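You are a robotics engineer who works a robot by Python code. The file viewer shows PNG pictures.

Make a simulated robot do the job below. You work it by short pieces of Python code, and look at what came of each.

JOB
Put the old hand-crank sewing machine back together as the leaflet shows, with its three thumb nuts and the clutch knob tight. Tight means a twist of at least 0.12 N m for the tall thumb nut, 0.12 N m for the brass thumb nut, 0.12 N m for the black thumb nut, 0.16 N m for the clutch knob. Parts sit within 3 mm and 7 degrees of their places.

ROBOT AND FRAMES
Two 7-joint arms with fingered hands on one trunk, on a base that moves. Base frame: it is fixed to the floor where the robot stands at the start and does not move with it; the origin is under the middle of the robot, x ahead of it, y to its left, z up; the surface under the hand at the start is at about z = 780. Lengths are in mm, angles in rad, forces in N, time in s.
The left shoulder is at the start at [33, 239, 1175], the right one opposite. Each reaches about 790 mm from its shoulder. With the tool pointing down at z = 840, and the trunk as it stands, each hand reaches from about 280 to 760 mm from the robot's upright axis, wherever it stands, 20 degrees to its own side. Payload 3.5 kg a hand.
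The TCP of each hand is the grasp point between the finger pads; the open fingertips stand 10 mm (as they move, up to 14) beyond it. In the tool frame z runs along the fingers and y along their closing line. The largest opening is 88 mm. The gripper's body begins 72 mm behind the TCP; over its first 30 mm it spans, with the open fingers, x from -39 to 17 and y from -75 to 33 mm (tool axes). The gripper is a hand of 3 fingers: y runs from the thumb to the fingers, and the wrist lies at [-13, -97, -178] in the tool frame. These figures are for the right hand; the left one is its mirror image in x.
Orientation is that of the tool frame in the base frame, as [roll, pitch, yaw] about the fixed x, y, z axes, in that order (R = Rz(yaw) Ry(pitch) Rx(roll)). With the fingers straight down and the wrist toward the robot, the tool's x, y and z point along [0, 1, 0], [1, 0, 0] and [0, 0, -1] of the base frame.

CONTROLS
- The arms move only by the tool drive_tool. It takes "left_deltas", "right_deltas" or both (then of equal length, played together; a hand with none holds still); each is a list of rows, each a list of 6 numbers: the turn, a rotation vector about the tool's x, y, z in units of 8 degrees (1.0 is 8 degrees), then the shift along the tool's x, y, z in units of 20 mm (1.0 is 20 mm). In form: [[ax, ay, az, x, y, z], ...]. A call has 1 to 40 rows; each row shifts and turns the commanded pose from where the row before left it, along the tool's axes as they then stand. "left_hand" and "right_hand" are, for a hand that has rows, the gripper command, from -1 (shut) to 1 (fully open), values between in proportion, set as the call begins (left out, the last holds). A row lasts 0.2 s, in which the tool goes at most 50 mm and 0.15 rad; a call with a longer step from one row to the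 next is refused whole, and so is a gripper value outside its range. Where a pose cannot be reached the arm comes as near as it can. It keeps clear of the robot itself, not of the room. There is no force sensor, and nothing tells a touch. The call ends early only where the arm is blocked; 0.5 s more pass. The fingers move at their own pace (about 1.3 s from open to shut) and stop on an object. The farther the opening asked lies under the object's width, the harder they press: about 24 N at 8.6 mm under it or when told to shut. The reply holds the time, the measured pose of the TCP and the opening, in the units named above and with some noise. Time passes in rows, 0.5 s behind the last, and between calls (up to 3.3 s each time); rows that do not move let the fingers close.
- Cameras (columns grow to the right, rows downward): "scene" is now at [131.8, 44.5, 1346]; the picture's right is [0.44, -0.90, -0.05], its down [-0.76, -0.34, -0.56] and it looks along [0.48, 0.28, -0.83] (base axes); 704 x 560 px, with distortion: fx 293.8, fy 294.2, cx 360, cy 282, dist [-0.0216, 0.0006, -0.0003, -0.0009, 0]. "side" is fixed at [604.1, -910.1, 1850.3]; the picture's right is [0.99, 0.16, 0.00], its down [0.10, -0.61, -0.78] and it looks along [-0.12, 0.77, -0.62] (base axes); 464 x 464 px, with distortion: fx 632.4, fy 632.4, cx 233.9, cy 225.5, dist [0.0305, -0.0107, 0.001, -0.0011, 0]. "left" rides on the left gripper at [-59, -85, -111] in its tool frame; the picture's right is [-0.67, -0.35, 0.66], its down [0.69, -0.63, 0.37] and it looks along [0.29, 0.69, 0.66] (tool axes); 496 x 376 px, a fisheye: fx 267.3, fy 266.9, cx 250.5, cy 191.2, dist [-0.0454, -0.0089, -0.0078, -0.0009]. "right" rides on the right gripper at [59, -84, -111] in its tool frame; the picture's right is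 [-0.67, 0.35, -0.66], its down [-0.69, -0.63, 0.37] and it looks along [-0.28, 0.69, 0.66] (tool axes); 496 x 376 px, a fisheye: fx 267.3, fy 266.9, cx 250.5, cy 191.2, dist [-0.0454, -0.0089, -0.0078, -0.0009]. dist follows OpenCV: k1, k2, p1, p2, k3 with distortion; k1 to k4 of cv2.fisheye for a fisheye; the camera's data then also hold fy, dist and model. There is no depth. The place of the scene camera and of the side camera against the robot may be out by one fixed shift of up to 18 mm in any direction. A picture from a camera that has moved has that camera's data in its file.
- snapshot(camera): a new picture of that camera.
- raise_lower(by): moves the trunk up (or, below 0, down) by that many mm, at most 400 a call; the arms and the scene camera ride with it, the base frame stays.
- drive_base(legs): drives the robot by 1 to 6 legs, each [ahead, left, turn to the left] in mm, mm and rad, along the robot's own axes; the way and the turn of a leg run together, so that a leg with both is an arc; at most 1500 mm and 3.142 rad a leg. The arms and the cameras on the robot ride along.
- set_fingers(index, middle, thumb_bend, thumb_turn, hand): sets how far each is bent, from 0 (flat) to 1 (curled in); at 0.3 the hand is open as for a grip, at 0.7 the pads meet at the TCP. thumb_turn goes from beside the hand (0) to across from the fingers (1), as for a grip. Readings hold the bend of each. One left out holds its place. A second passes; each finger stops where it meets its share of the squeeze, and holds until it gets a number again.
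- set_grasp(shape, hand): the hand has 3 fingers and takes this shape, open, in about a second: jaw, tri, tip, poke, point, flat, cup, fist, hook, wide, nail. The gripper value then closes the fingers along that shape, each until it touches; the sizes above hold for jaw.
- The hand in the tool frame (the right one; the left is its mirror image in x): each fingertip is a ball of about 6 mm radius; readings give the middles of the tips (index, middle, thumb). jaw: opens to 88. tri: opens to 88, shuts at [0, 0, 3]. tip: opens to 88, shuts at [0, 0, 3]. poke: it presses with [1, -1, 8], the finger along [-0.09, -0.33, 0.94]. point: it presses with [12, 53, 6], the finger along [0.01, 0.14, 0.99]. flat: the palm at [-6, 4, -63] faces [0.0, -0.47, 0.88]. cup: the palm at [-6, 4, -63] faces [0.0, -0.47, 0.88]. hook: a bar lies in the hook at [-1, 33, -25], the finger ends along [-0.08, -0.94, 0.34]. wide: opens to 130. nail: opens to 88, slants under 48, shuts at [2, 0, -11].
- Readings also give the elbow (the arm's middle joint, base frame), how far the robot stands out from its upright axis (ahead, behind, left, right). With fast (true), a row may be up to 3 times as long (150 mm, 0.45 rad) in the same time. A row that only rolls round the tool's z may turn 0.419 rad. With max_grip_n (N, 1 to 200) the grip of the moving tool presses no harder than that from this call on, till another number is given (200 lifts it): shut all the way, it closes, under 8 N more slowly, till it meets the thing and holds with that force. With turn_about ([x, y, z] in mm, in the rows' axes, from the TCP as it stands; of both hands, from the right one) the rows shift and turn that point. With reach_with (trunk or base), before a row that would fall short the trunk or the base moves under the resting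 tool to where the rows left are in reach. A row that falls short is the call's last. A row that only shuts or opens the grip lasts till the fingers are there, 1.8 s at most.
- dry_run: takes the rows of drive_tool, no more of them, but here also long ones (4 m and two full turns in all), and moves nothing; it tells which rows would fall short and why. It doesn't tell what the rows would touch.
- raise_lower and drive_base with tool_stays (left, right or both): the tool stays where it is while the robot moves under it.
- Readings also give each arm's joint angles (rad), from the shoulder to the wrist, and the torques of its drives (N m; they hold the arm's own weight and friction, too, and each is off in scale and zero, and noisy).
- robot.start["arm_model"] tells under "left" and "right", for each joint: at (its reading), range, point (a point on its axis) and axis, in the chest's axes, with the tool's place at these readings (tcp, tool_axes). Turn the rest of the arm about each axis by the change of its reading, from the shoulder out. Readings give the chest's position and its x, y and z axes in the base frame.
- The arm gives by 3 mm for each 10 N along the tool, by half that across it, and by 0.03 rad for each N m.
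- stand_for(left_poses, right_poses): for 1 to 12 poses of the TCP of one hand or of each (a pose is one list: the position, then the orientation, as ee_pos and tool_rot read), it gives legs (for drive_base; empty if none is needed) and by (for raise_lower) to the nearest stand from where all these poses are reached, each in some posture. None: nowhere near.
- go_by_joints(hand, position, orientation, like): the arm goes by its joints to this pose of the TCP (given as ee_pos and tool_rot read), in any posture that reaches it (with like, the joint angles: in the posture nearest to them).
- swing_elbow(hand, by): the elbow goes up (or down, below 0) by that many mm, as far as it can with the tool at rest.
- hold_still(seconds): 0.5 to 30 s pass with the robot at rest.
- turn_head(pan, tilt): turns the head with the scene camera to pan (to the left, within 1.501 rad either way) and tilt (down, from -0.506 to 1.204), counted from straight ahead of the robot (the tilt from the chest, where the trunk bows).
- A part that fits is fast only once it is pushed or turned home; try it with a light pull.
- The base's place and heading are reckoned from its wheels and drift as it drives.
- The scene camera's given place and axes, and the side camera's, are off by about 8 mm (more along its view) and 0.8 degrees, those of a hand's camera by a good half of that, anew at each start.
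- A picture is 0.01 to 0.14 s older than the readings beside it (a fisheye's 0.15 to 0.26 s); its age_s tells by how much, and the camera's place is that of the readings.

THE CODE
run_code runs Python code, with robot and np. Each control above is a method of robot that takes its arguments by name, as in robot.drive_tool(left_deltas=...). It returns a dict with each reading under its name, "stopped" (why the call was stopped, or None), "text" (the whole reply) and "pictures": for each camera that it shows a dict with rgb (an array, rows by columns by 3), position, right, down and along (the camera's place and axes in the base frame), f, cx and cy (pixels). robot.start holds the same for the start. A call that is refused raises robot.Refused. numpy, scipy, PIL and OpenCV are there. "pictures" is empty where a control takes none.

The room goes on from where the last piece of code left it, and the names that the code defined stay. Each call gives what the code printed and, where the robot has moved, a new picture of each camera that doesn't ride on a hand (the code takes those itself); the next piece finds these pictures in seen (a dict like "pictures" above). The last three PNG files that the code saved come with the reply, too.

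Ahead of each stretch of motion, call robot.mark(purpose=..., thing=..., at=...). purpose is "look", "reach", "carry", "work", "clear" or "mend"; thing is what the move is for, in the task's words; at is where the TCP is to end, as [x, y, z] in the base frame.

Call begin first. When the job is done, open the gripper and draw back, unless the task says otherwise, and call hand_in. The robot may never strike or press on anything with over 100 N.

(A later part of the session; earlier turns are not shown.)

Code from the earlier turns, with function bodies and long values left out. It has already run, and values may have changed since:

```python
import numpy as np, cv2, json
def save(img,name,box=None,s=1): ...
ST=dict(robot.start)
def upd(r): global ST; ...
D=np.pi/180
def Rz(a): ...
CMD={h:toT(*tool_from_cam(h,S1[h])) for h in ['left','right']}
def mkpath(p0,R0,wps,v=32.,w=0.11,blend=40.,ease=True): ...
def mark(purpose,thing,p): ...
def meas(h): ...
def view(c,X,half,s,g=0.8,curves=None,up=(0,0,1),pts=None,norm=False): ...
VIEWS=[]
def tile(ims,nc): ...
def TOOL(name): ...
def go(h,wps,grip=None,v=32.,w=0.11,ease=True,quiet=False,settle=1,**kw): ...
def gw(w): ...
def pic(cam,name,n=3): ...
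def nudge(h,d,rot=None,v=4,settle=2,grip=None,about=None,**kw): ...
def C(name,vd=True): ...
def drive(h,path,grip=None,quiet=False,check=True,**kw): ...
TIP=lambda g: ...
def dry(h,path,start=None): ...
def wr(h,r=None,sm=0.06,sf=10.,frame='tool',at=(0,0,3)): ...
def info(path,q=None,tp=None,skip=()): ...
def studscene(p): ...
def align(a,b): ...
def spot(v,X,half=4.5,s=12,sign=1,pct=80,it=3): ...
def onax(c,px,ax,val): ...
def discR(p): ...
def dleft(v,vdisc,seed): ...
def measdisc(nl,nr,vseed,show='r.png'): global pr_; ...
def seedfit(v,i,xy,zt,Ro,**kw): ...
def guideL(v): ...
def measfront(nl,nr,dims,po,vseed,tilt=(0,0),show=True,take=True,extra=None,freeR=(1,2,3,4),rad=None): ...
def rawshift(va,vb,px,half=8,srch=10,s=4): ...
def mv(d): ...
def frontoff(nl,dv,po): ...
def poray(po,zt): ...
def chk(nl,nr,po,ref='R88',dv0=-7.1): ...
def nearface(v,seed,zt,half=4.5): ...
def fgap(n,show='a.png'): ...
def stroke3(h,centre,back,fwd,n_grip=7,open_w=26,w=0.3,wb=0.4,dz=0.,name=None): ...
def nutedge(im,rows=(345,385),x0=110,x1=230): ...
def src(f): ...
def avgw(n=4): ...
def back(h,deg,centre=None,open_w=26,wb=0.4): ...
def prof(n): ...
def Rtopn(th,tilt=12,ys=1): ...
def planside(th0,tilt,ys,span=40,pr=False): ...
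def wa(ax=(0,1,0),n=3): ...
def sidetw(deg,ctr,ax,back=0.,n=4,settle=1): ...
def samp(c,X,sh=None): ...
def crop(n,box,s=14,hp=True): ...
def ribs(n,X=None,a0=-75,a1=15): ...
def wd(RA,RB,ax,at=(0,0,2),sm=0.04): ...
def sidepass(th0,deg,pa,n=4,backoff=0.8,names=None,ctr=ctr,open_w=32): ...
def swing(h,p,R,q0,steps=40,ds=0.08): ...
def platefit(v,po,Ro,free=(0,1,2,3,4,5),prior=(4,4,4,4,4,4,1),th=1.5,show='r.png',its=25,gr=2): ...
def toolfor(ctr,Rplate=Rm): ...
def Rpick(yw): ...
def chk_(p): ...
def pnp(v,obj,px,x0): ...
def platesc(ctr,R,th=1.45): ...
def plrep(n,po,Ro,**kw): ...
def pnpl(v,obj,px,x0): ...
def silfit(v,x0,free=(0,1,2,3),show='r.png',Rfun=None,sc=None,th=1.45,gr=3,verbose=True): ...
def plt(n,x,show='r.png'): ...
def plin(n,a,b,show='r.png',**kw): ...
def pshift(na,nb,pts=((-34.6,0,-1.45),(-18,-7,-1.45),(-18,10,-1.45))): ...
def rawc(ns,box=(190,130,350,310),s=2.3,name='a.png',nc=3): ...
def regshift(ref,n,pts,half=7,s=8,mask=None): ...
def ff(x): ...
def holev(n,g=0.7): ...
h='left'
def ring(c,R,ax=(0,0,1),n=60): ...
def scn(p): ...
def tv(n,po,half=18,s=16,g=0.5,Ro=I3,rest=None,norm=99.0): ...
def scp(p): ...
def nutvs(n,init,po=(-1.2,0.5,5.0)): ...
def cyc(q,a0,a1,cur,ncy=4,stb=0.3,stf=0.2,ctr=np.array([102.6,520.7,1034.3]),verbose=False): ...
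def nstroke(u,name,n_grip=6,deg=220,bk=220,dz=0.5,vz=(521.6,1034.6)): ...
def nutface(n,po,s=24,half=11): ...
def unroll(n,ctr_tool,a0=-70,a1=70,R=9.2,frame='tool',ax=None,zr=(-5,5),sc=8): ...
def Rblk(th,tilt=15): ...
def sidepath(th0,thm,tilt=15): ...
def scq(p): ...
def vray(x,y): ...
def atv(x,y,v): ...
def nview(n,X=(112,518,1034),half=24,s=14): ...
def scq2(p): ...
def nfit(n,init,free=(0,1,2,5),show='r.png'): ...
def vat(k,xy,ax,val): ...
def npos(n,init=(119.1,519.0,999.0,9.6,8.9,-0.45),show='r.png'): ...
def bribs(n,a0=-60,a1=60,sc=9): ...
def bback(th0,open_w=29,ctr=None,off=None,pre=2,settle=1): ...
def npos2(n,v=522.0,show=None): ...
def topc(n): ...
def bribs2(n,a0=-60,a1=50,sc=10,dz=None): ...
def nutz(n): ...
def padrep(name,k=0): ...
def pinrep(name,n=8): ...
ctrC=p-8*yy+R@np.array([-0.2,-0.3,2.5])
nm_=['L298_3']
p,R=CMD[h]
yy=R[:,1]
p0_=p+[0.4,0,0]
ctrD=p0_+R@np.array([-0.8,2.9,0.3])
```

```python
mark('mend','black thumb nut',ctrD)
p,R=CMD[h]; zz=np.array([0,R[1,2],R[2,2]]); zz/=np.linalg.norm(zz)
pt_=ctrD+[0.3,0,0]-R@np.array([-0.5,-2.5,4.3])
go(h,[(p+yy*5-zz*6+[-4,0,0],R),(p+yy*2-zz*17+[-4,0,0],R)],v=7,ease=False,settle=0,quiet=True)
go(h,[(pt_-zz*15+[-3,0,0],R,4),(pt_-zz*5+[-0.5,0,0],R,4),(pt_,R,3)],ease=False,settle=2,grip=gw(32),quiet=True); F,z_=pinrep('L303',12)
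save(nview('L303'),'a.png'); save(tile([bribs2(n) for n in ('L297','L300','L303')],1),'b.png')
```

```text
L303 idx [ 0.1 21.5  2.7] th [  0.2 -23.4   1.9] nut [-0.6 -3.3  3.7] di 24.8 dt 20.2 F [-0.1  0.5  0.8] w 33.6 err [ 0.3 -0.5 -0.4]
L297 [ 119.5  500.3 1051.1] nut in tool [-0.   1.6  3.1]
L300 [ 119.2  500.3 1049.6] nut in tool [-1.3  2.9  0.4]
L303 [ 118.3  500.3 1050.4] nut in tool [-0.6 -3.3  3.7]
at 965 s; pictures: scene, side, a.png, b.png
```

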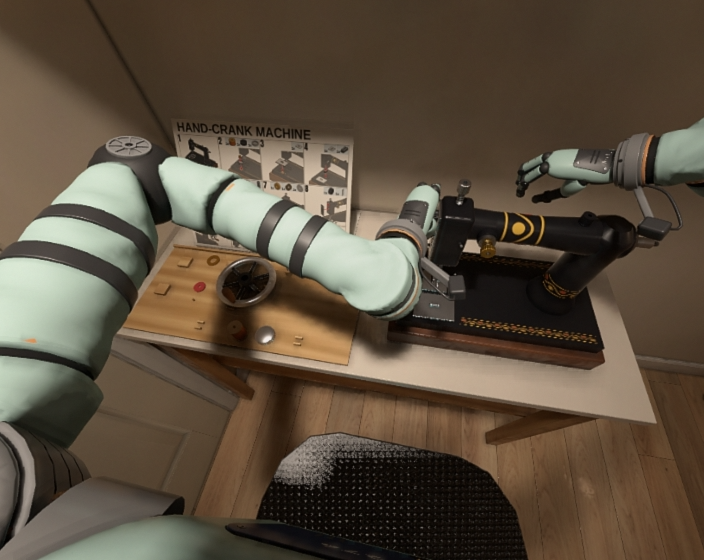

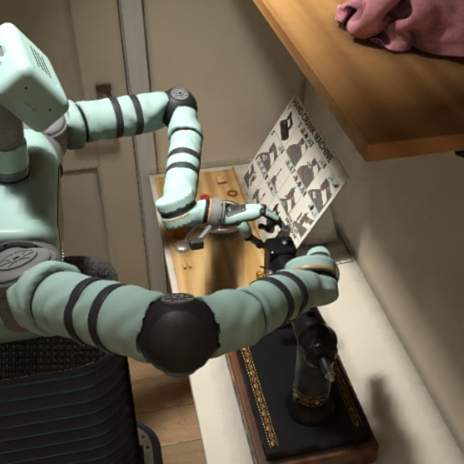

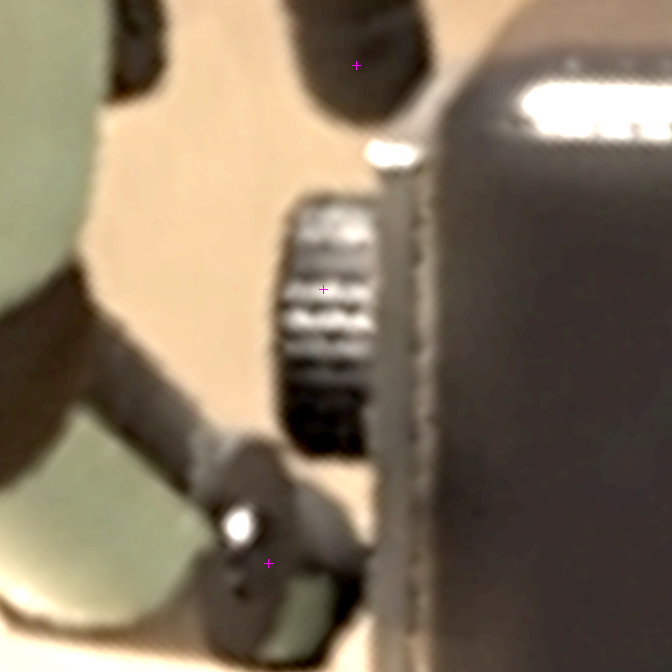

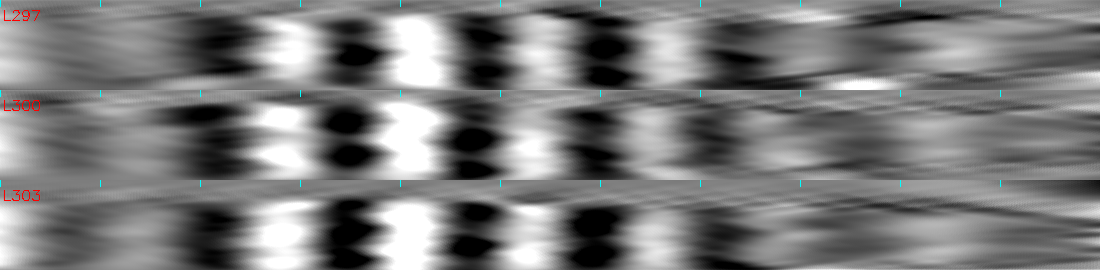

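```python
mark('work','black thumb nut',ctrD)
p,R=CMD[h]; p0_=p+[0.2,0,0]-zz*0.5
ctrE=p0_+R@np.array([-0.4,-3.3,4.2]); print(ctrE)
drive(h,[(p0_,R)]*7,grip=-1,max_grip_n=200,quiet=True); F,z_=pinrep('L304')
for i in range(5):
    nudge(h,-yy*2.5+[0.25,0,0],v=3,settle=0,quiet=True); F,z_=pinrep('L304_%d'%i)
    if F[1]>16 or ST['left_width']<10: break
save(tile([nview('L304'),nview('L304_%d'%i)],2),'a.png')
```

```text
[ 111.742  521.001 1034.086]
L304 idx [-1.3  9.8  3.8] th [  0.2 -15.9   2.1] nut [-0.9 -3.3  3.5] di 13.1 dt 12.7 F [ 1.  -0.2  0.7] w 13.3 err [ 0.7 -0.4  0.3]
L304_0 idx [-1.3  9.8  3.8] th [  0.7 -14.8   2.2] nut [-1.  -2.4  3.8] di 12.2 dt 12.5 F [ 2.3  3.6 -0.6] w 13.1 err [ 1.3  0.5 -0.5]
L304_1 idx [-0.2 12.1  2.8] th [ -0.2 -13.2   1.7] nut [-0.8 -0.2  4.3] di 12.4 dt 13.3 F [1.5 7.8 1.1] w 12.8 err [1.3 0.3 0.6]
L304_2 idx [ 0.6 12.8  4.1] th [ -0.1 -11.7   1.4] nut [0.4 1.4 4.3] di 11.4 dt 13.4 F [ 1.7 11.   1.9] w 12.5 err [0.6 3.3 0.6]
L304_3 idx [ 0.  15.2  4.3] th [  0.  -10.3   1.3] nut [0.5 2.7 4.4] di 12.5 dt 13.4 F [ 1.9 13.   2.4] w 11.7 err [1.3 4.2 0.7]
L304_4 idx [-0.1 16.2  4.3] th [ 0.3 -9.1  0. ] nut [0.7 4.8 4.9] di 11.4 dt 14.7 F [ 3.1 17.2  3.1] w 12.0 err [0.8 5.2 0.2]
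at 971 s; pictures: scene, side, a.png
```

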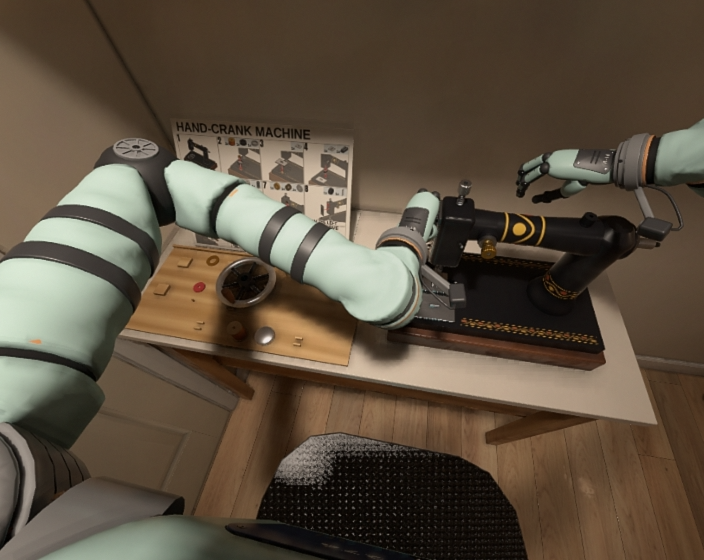

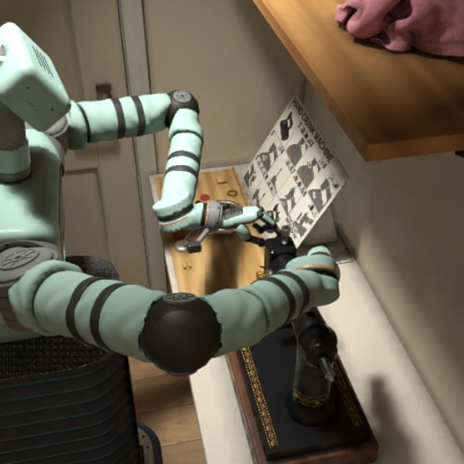

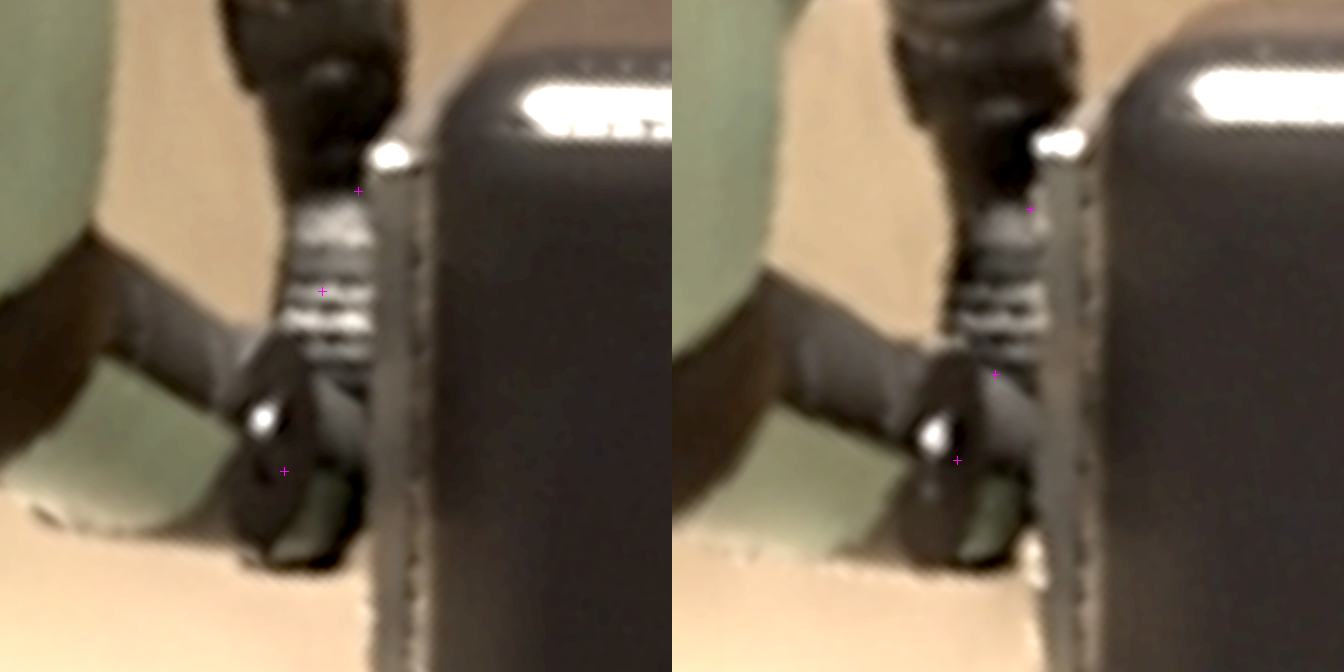

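```python
nm_=['L304_4']
for i in range(3):
    sidetw(5,ctrE,(1,0,0),back=0.0,n=1,settle=0); n='L305_%d'%i; F,z_=pinrep(n,12); nm_.append(n)
    if abs(z_[2]-4)>4 or ST['left_width']<9: break
save(tile([bribs2(n) for n in nm_],1),'b.png'); save(tile([nview(n,s=10) for n in nm_],2),'a.png')
```

```text
L305_0 idx [ 0.5 18.6  4.2] th [-0.4 -7.   0.9] nut [1.  5.9 5.1] di 12.7 dt 13.6 F [ 2.7 15.3  4.5] w 12.0 err [0.1 2.8 0.7]
L305_1 idx [ 0.5 18.6  4.2] th [-0.4 -7.   0.9] nut [0.4 4.8 3.9] di 13.8 dt 12.2 F [ 2.9 12.3  2.3] w 11.5 err [0.1 2.9 0.6]
L305_2 idx [ 0.4 19.5  5.4] th [-0.6 -5.8  0. ] nut [0.9 4.9 2.8] di 14.8 dt 11.1 F [ 2.8 14.   3.1] w 11.6 err [1.8 2.7 2. ]
L304_4 [ 118.6  500.3 1050.2] nut in tool [0.7 4.8 4.9]
L305_0 [ 117.5  500.3 1049.1] nut in tool [1.  5.9 5.1]
L305_1 [ 118.8  500.3 1050. ] nut in tool [0.4 4.8 3.9]
L305_2 [ 117.4  500.3 1049.6] nut in tool [0.9 4.9 2.8]
at 972 s; pictures: scene, side, b.png, a.png
```

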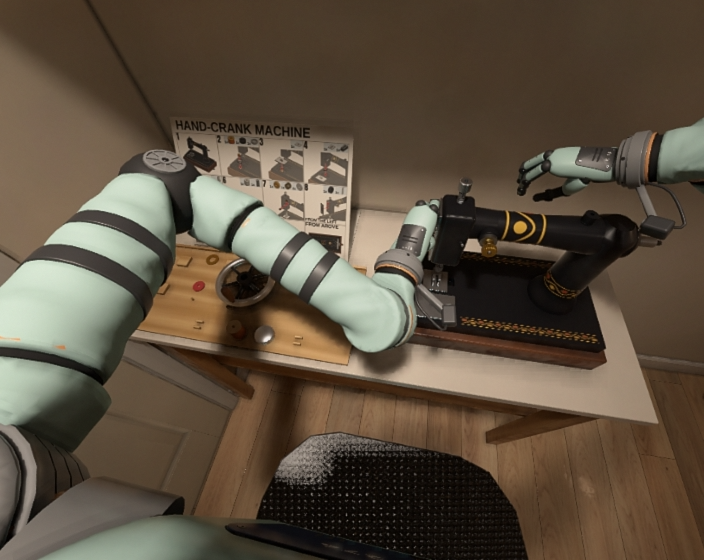

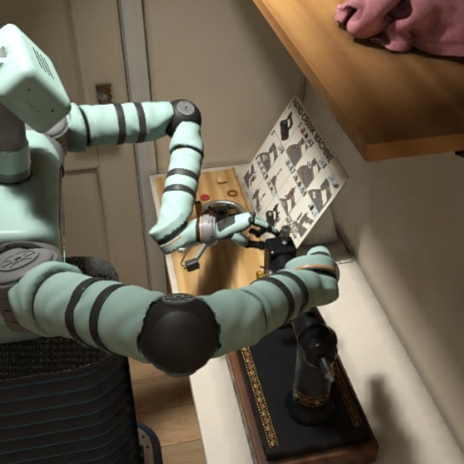

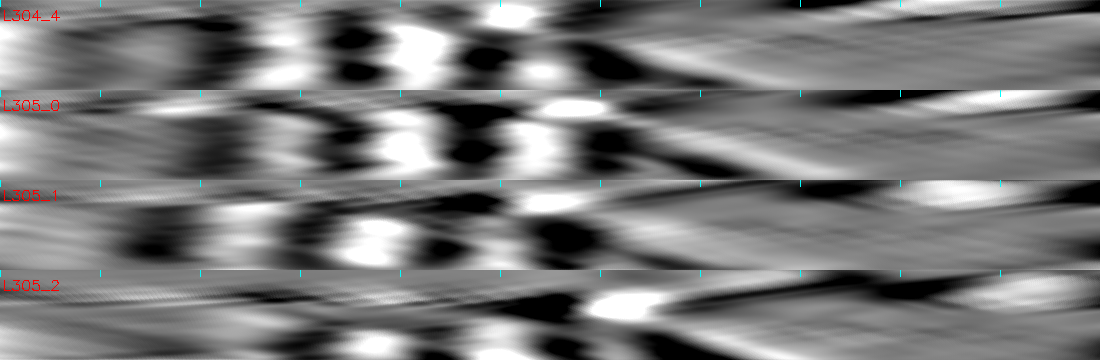

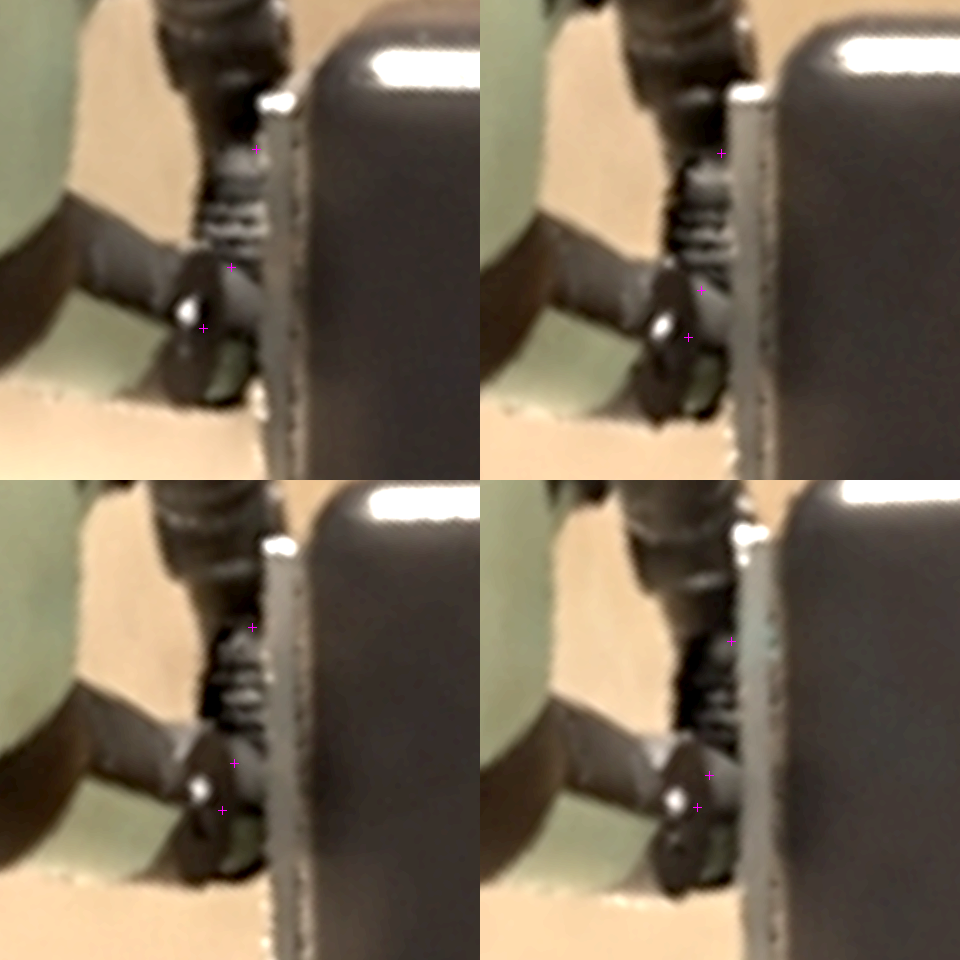

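```python
p,R=CMD[h]; yy=R[:,1]; zz=np.array([0,R[1,2],R[2,2]]); zz/=np.linalg.norm(zz)
Rf=Rblk(48,10)
tipf=np.array([-12,86,-18.]); nrm=Rf@np.array([0,-0.47,0.88]); ctc=np.array([110.5,521.5,1034.3])-np.array([0,nrm[1],nrm[2]])*15.3
pf=ctc-Rf@tipf; print(pf)
pfree=pf+np.array([-30,-8,14])
path=mkpath(p,R,[(p+yy*9,R,5),(p+yy*9-zz*16+[-8,0,0],R,8),(pfree,Rf,16)],w=0.1)
qe=info(path,tp=TIP(44),skip=('pinhi',)); q2=info([(pf,Rf)],q=qe,tp=TIP(44))
print(dry(h,path))
```

```text
[101.808 473.635 971.35 ]
11 ok True [ 1.42  0.65 -1.78  2.3   1.94  2.36 -1.98] mg 0.21 (row 10, q4) min|q6| 2.11 elb [-221.  371. 1133.]
clear: [('head', (2.6, 'index', 0)), ('topstud', (24.5, 'index', 1)), ('arm', (28.1, 'thumb', 1)), ('guide', (39.4, 'thumb', 0))] | IK fail [] q end [ 1.423  0.647 -1.776  2.298  1.937  2.365 -1.976] mg 0.21
1 ok True [ 1.41  0.54 -1.76  2.18  1.97  2.34 -1.96] mg 0.33 (row 0, q4) min|q6| 2.34 elb [-192.  376. 1119.]
clear: [('head', (13.9, 'index', 0)), ('pinlo', (30.0, 'index', 0)), ('pinhi', (33.5, 'index', 0)), ('arm', (44.8, 'index', 0))] | IK fail [] q end [ 1.41   0.542 -1.759  2.18   1.968  2.341 -1.96 ] mg 0.33
every row is in reach
at 972 s; pictures: scene, side
```

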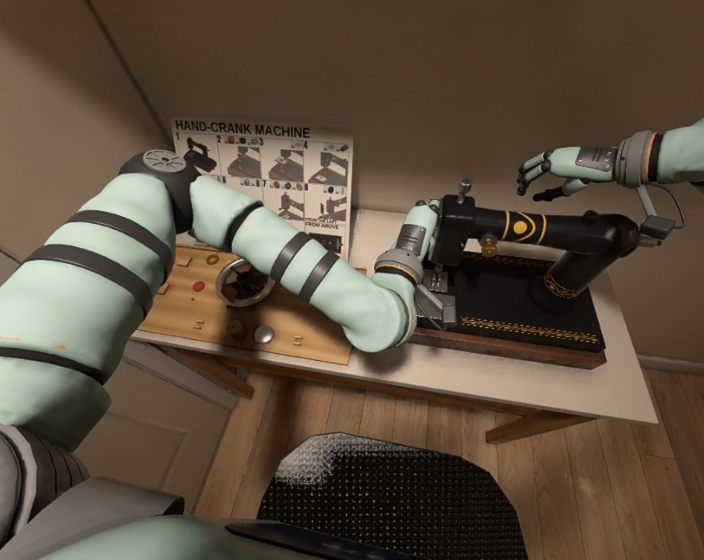

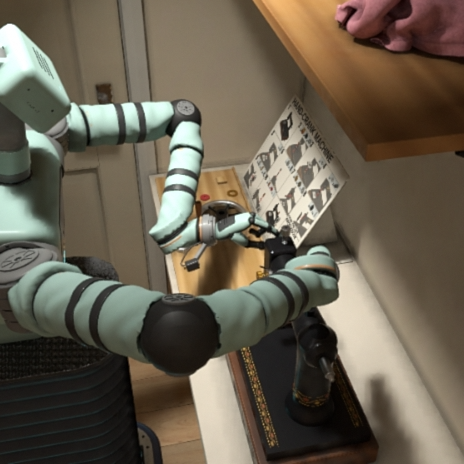

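```python
mark('reach','black thumb nut',pf)
drive(h,path[:2],quiet=True)
drive(h,path[2:]+[path[-1]],grip=gw(28))
r=upd(robot.set_fingers(index=0.0,hand='left')); print(r['text'][:300]); print(ST['left_fingertips'],ST['left_bend'],ST['left_shape'])
pic('left','L306',10); pic('scene','S38',8)
save(C('L306')['rgb'],'b.png',s=2); save(view('S38',[85,490,1030],70,6),'a.png')
```

```text
left t 975.6 pos [ 71.401 463.679 984.8  ] err [-0.407 -1.956 -0.55 ] rot err deg [-0.138  0.16   0.125] w 29.2 q [1.428, 0.637, -1.787, 2.295, 1.93, 2.382, -1.981] elb [-217.  373. 1136.] chest z 1179.0
clock: 976.9
left_ee_pos: [460.3, 94.4, 983.9]
left_tool_rot: [2.299, 0.115, 1.801]
left_width: 80.2
left_shape: fingers
left_bend: [0.09, 0.93, 0.42, 1.0]
left_fingertips: [[-9.0, 72.4, -10.3], [7.9, -2.4, -38.7], [-0.2, -20.8, 2.3]]
left_joint angles: [1.429, 0.637, -1.785, 2.295, 1.934, 2.381, -1
[[-9.0, 72.4, -10.3], [7.9, -2.4, -38.7], [-0.2, -20.8, 2.3]] [0.09, 0.93, 0.42, 1.0] fingers
at 977 s; pictures: scene, side, b.png, a.png
```

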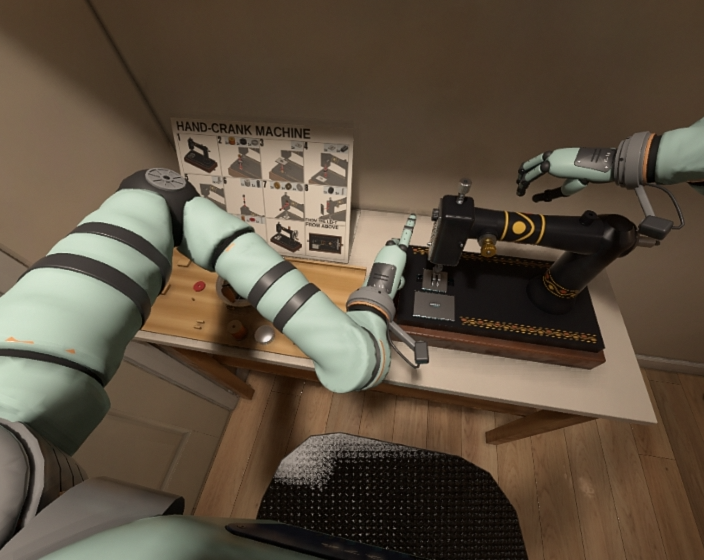

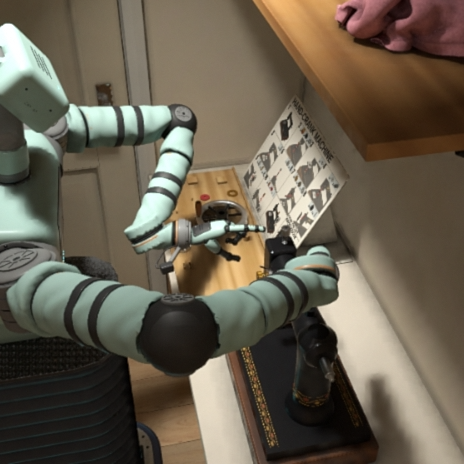

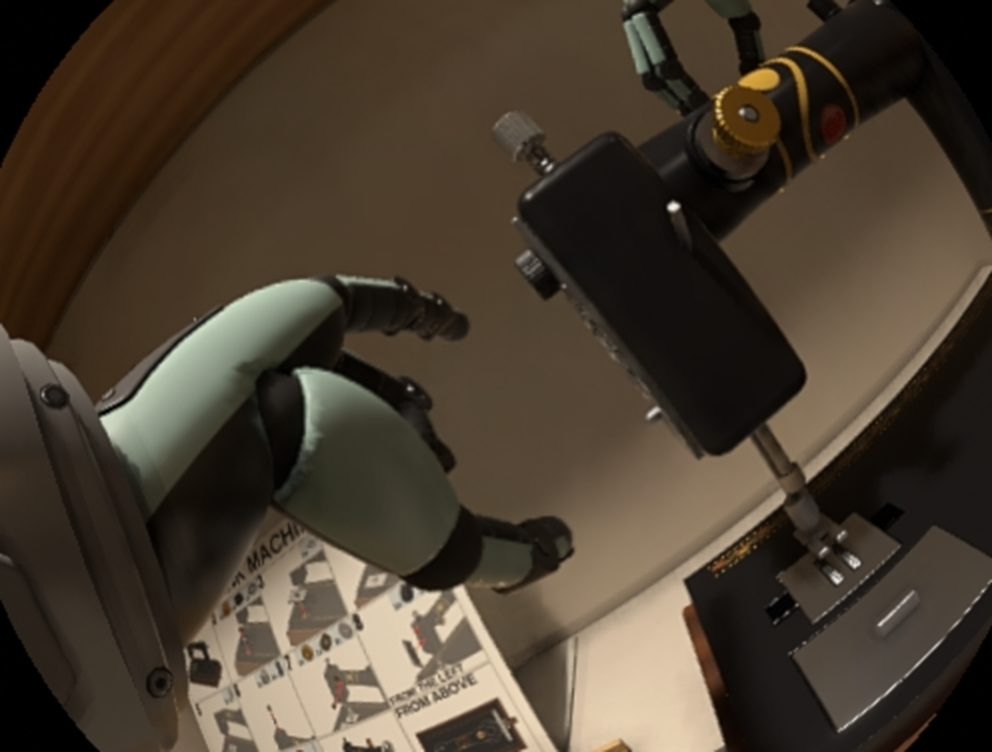

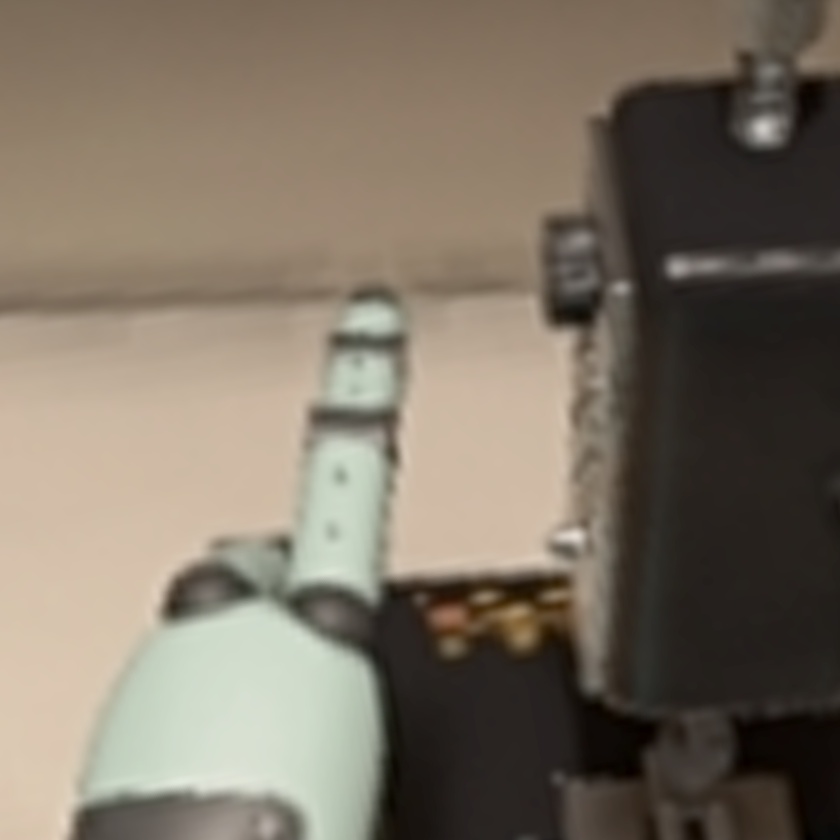

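```python
pic('left','L307',10); pic('scene','S39',8); pic('side','D1',8)
pt,Rt_=TOOL('L307')
ims=[view(n,pt+Rt_@np.array([-9,65,-25]),45,6,pts=[pt+Rt_@np.array([-9,72.4,-10.3]),pt+Rt_@np.array([-9,86,-18])]) for n in ('L306','L307')]
ims.append(view('D1',pt+Rt_@np.array([-9,45,-35]),90,3))
save(tile(ims,3),'a.png')
```

```text
at 977 s; pictures: a.png
```

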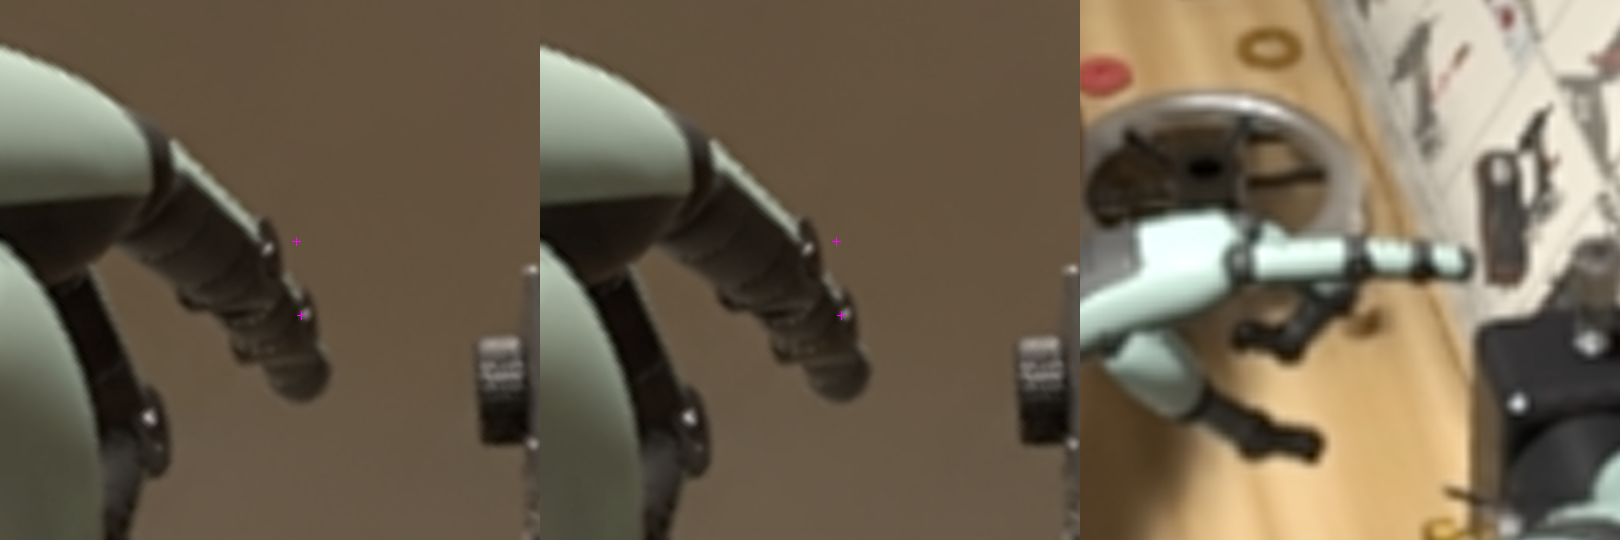

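```python
go(h,[(pf+[-11,-4,13],Rf)],v=7,settle=2); print(ST['left_fingertips'],ST['left_bend'],wr(h,sm=0.1)[0])
pic('left','L308',10); pic('scene','S40',8)
def fview(n,half=30,s=12):
    pt,Rt_=TOOL(n); T=np.array(C(n)['st']['left_fingertips'][0]); return view(n,[108,519,1043],half,s,norm=97,pts=[pt+Rt_@T])
save(tile([fview('L308'),view('S40',[105,515,1045],30,12)],2),'a.png')
```

```text
left t 978.4 pos [ 91.773 469.617 983.   ] err [ 0.965 -0.018 -1.35 ] rot err deg [-0.146  0.103  0.125] w 90.4 q [1.433, 0.576, -1.756, 2.236, 1.962, 2.377, -1.991] elb [-204.  372. 1131.] chest z 1179.0
[[-9.9, 80.0, -20.8], [7.9, -2.4, -38.7], [-0.2, -20.8, 2.3]] [0.0, 0.93, 0.6, 1.0] [0.1 0.7 0.4]
at 978 s; pictures: scene, side, a.png
```

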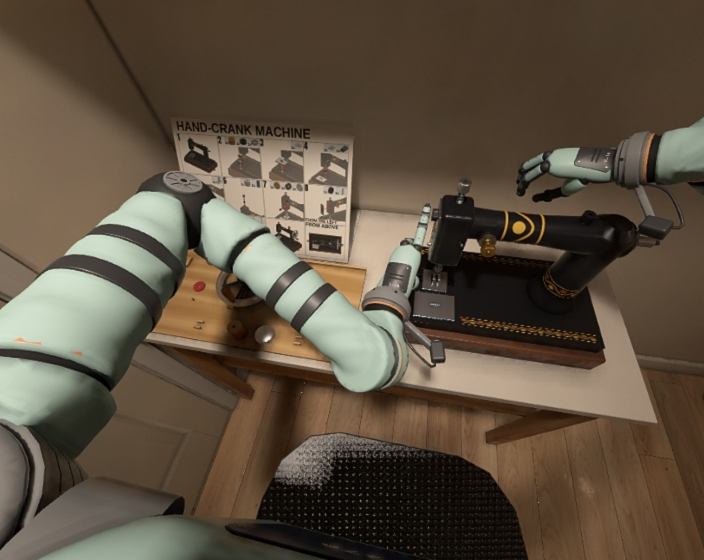

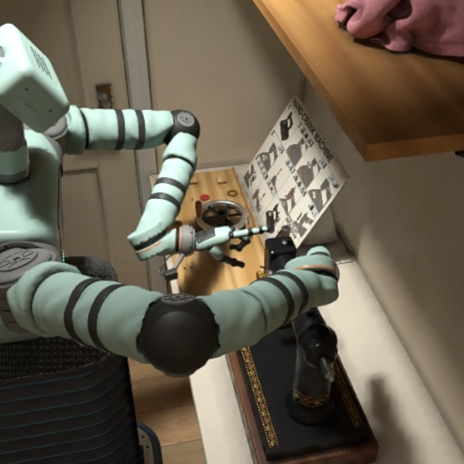

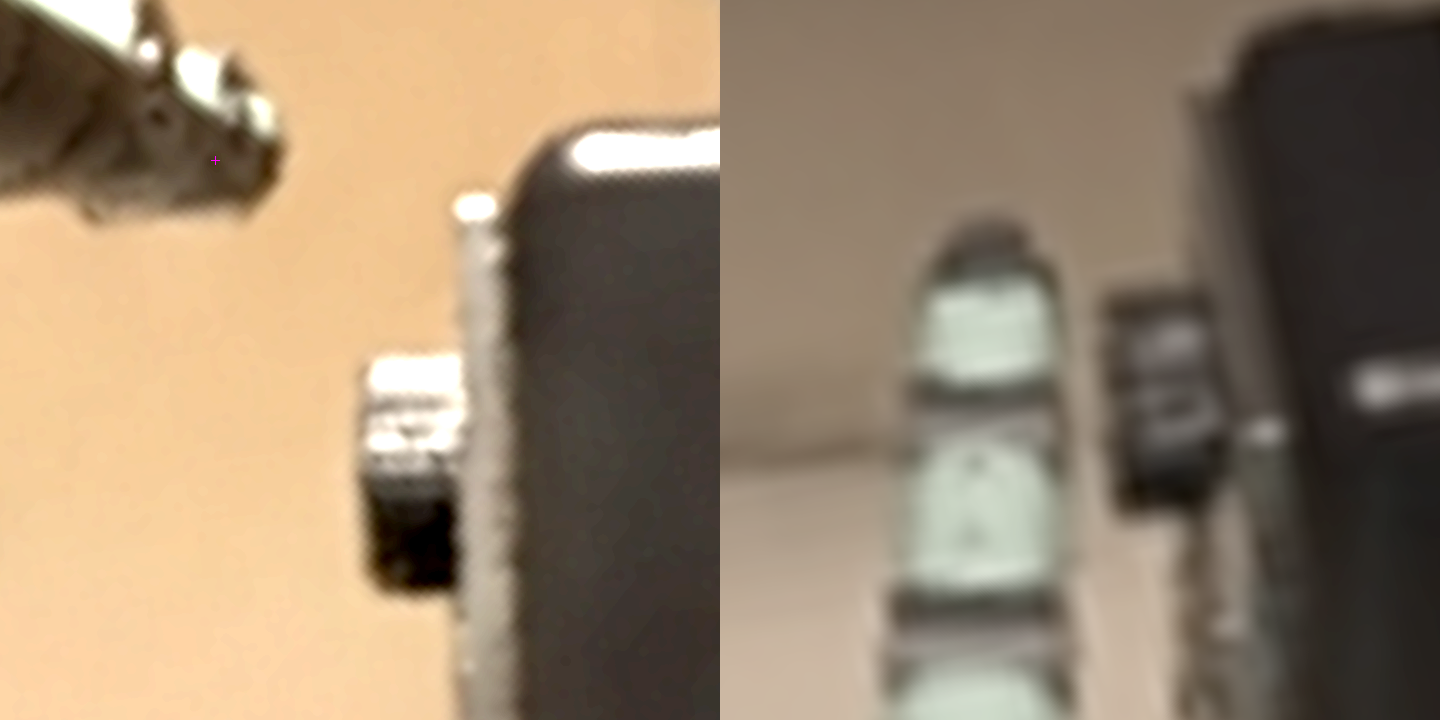

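```python
def topc(n,X=(118.5,500,1051)):
    im=view(n,X,5,20,g=1.0).astype(float).mean(2); k=len(VIEWS)-1
    w_=np.clip(im-0.6*im.max(),0,None); yy_,xx=np.mgrid[:im.shape[0],:im.shape[1]]; return vat(k,((w_*xx).sum()/w_.sum(),(w_*yy_).sum()/w_.sum()),1,500.3)
def nutT(n):
    """nut centre (6.3 from the plate) from the nut's silhouette"""
    nm,pt,Rt_=npos(n,init=(119.1,522.0,999.0,9.6,8.9,-0.45),show='r.png'); return nm
nm=nutT('L308'); pt,Rt_=TOOL('L308'); T=pt+Rt_@np.array([-9.9,80,-20.8]); print('corner',topc('L308'),'tip',T)
k=len(VIEWS); im=fview('L308'); print(vat(k,(228,160),1,T[1]), vat(k,(283,160),1,T[1]))
```

```text
L308 [ 91.4 470.3 983. ] grip centre [ 111.7  522.  1033.7] in tool [-19.3  72.3   7.8] ball to plate 25.8
corner [ 119.016  500.3   1050.561] tip [  97.573  507.436 1057.202]
[  98.61   507.436 1057.142] [ 103.074  507.436 1056.988]
at 978 s; pictures: r.png
```

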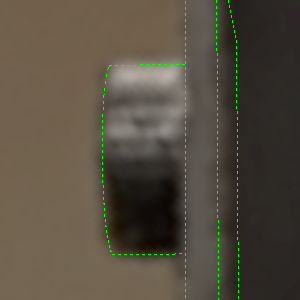

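```python
TIPF=np.array([-9.9,80,-20.8])
p,R=CMD[h]; Tc=p+R@TIPF; Rg=Rz(-5*D)@R; Tn=Tc+[12.6,15.0,-4.5]
print(Rg@np.array([0,0.84,0.54]))
go(h,[(Tc+[5,12,-1]-Rg@TIPF,Rg,6),(Tn-Rg@TIPF,Rg,3)],ease=False,settle=2); print(ST['left_fingertips'][0],wr(h,sm=0.03,sf=30,at=TIPF,frame='table')[0])
pic('left','L309',10); pic('scene','S41',8)
nm=nutT('L309'); pt,Rt_=TOOL('L309'); T=pt+Rt_@TIPF; print('tip',T,'tip-nut',T-nm)
save(tile([fview('L309'),view('S41',[105,515,1045],30,12)],2),'a.png')
```

```text
[0.177 0.945 0.268]
left t 980.1 pos [100.188 485.26  979.3  ] err [-0.016 -0.051 -0.55 ] rot err deg [-0.173 -0.052 -0.032] w 90.7 q [1.419, 0.623, -1.745, 2.194, 2.103, 2.091, -1.812] elb [-214.  371. 1132.] chest z 1179.0
[-9.3, 81.4, -21.7] [-0.2  0.6  0.4]
L309 [ 99.7 485.6 979. ] grip centre [ 110.7  522.  1031.8] in tool [-9.1 64.1 -6.4] ball to plate 16.3
tip [ 109.01   522.256 1053.186] tip-nut [-1.649  0.256 21.411]
at 980 s; pictures: scene, side, r.png, a.png
```

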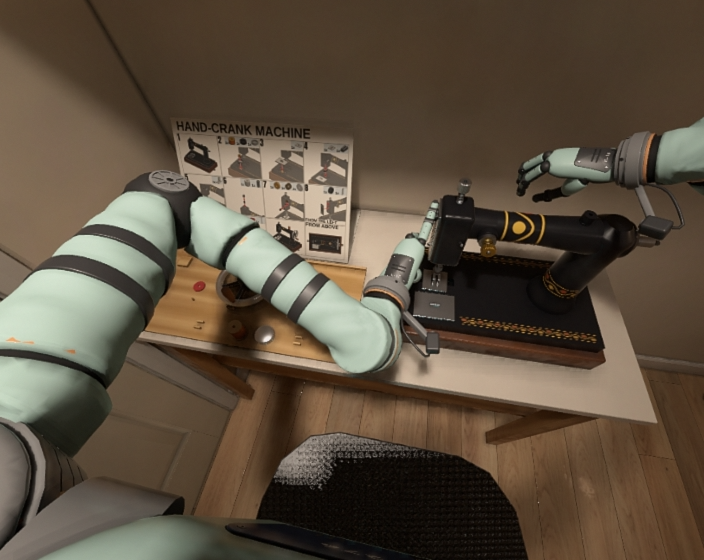

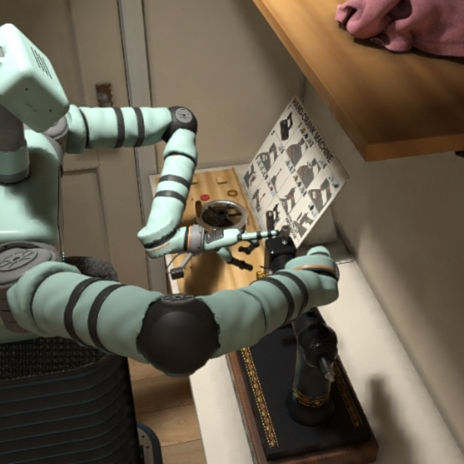

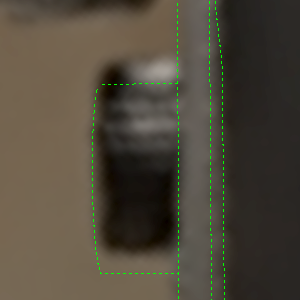

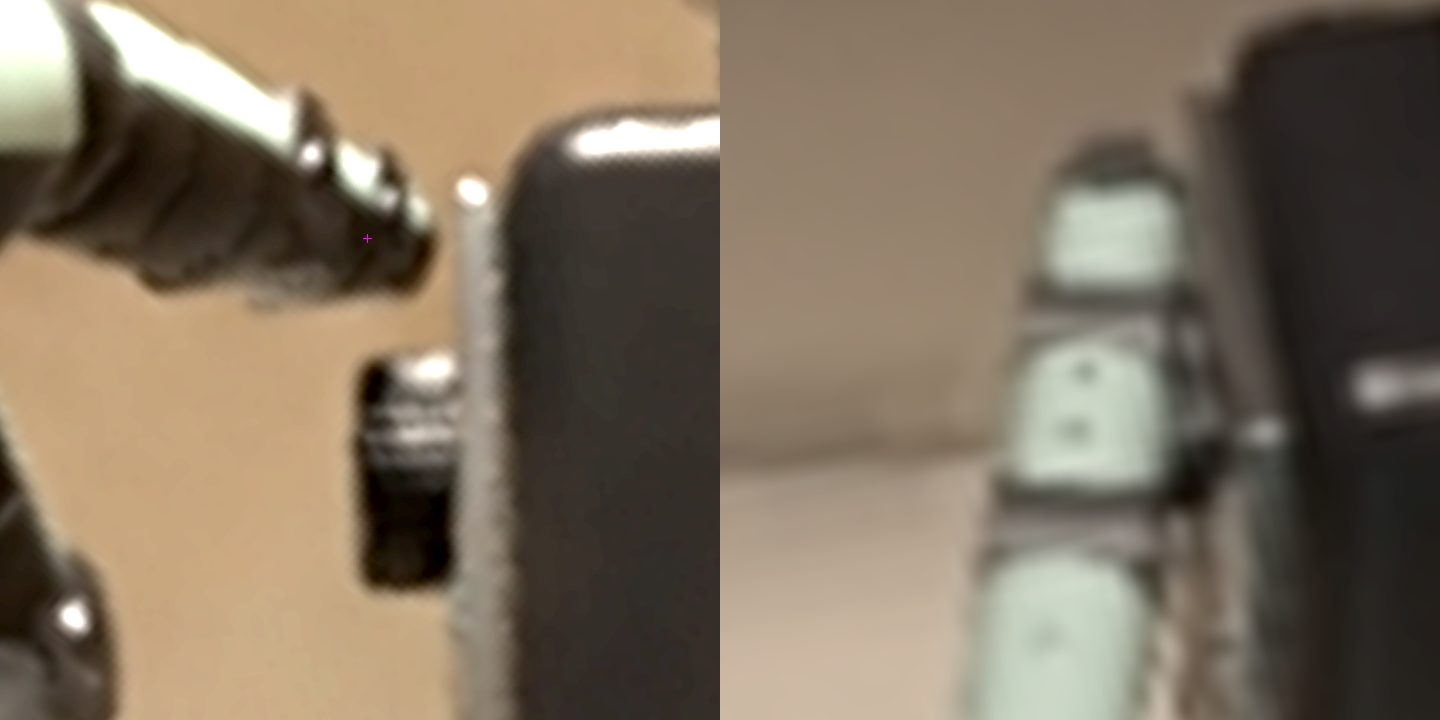

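```python
fdir=np.array([0,0.963,0.27]); ndir=np.array([0,0.27,-0.963])
def rack(name=None,n=8):
    T=np.array(ST['left_fingertips'][0]); p_,R_=meas(h); at=T+R_.T@(ndir*4-fdir*3)
    F=wr(h,sm=0.03,sf=60,at=at,frame='table')[0]
    s='tip %s bend %s F %s N %.1f ft %.1f err %s'%(T,ST['left_bend'][0],F,-F@ndir,F@fdir,(p_-CMD[h][0]).round(1))
    if name:
        pic('left',name,n); c_=topc(name); pt,Rt_=TOOL(name); nm=np.array([c_[0]-7.6,522,c_[2]-17.1]); s+=' tip-nut %s'%((pt+Rt_@T-nm).round(1))
    print(name,s); return F
mark('work','black thumb nut',CMD[h][0])
nudge(h,[3.2,-1.5,-2.5],v=3,settle=0,quiet=True); F=rack('L310')
for i in range(4):
    nudge(h,ndir*3.5,v=4,settle=0,quiet=True); F=rack('L310_%d'%i)
    if -F@ndir>18: break
save(tile([fview('L310'),fview('L310_%d'%i)],2),'a.png')
```

```text
L310 tip [ -9.3  81.4 -21.7] bend 0.0 F [-0.7  0.4  0.5] N 0.4 ft 0.5 err [-0.4  0.4  0.1] tip-nut [ 0.9 -1.8 18.3]
L310_0 tip [ -9.7  82.  -21.7] bend 0.0 F [-1.1  0.2  0.9] N 0.8 ft 0.4 err [ 0.  -0.6 -0.3] tip-nut [ 1.   0.2 16.7]
L310_1 tip [-10.5  82.8 -23.4] bend 0.0 F [-1.2 -1.3  0.8] N 1.1 ft -1.0 err [ 0.4 -0.2 -0. ] tip-nut [ 2.1 -0.5 14.8]
L310_2 tip [ -9.2  81.7 -21.5] bend 0.0 F [-0.4 -0.3  6.8] N 6.6 ft 1.5 err [ 0.1 -0.9  2.9] tip-nut [ 0.9  1.2 13.7]
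L310_3 tip [-10.3  83.3 -23.8] bend 0.0 F [-1.3 -1.5 10.3] N 10.3 ft 1.3 err [ 0.7 -1.8  3.8] tip-nut [ 2.7 -0.4 14.3]
at 984 s; pictures: scene, side, a.png
```

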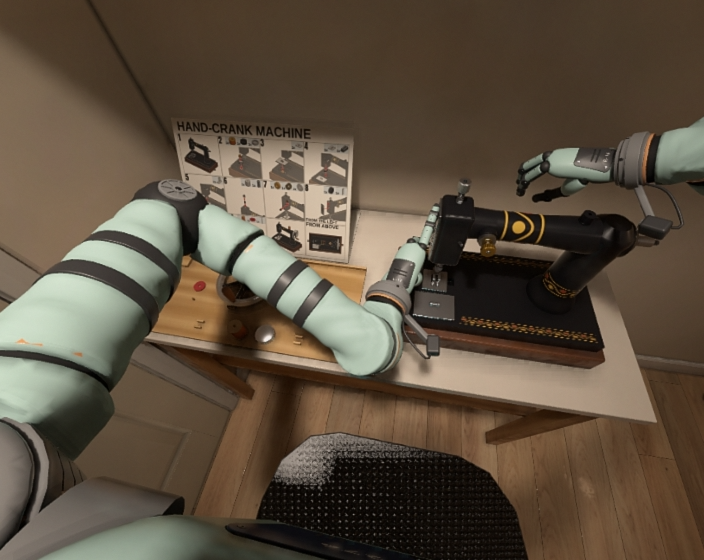

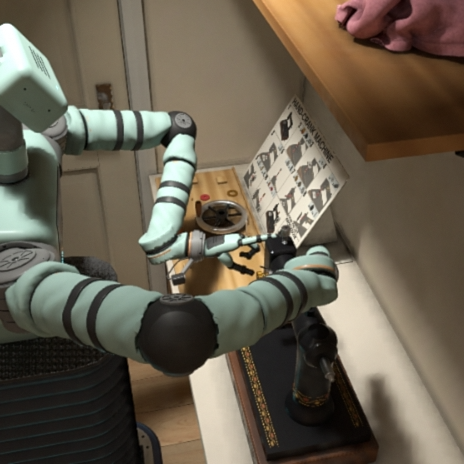

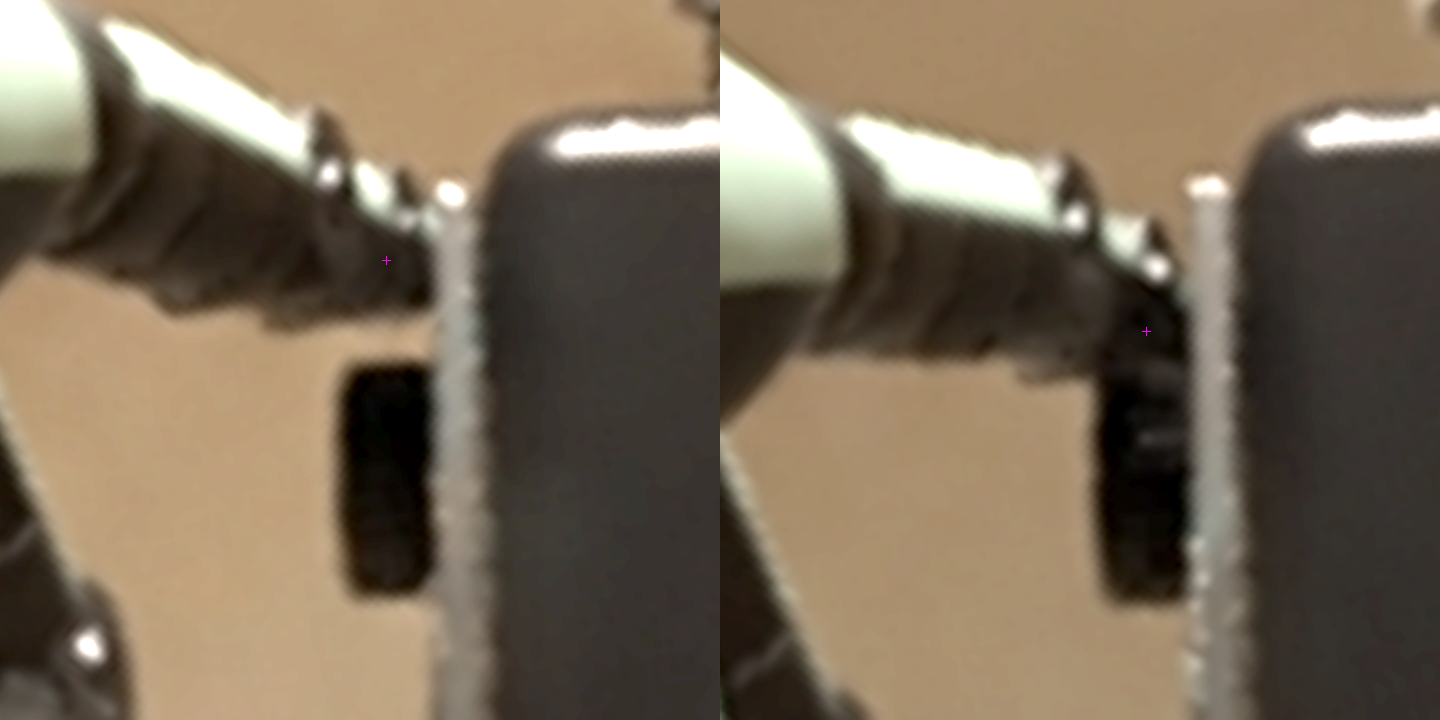

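```python
for i in range(5):
    nudge(h,ndir*5+[0.2,0,0],v=3,settle=0,quiet=True); F=rack('L311_%d'%i); N=-F@ndir
    if N>37 or N<8 or ST['left_fingertips'][0][2]<-34: break
save(tile([fview('L311_0'),fview('L311_%d'%i)],2),'a.png'); print(ST['left_joint torques'])
```

```text
L311_0 tip [-10.3  85.  -27.1] bend 0.0 F [-0.4 -0.4 12.3] N 12.0 ft 2.9 err [ 0.1 -1.2  4.4] tip-nut [ 2.5 -0.7 14.9]
L311_1 tip [ -9.6  86.7 -29.9] bend 0.0 F [-1.8 -3.1 12.7] N 13.1 ft 0.4 err [ 1.4 -2.5  4.7] tip-nut [-0.1  0.2 13.4]
L311_2 tip [-10.8  90.2 -34.7] bend 0.0 F [-1.6 -2.7 13.6] N 13.8 ft 1.1 err [ 1.5 -2.7  5.9] tip-nut [ 0.8 -0.4 13.7]
[5.79, 2.75, 0.55, 0.89, 2.48, 0.46, -0.12]
at 986 s; pictures: scene, side, a.png
```

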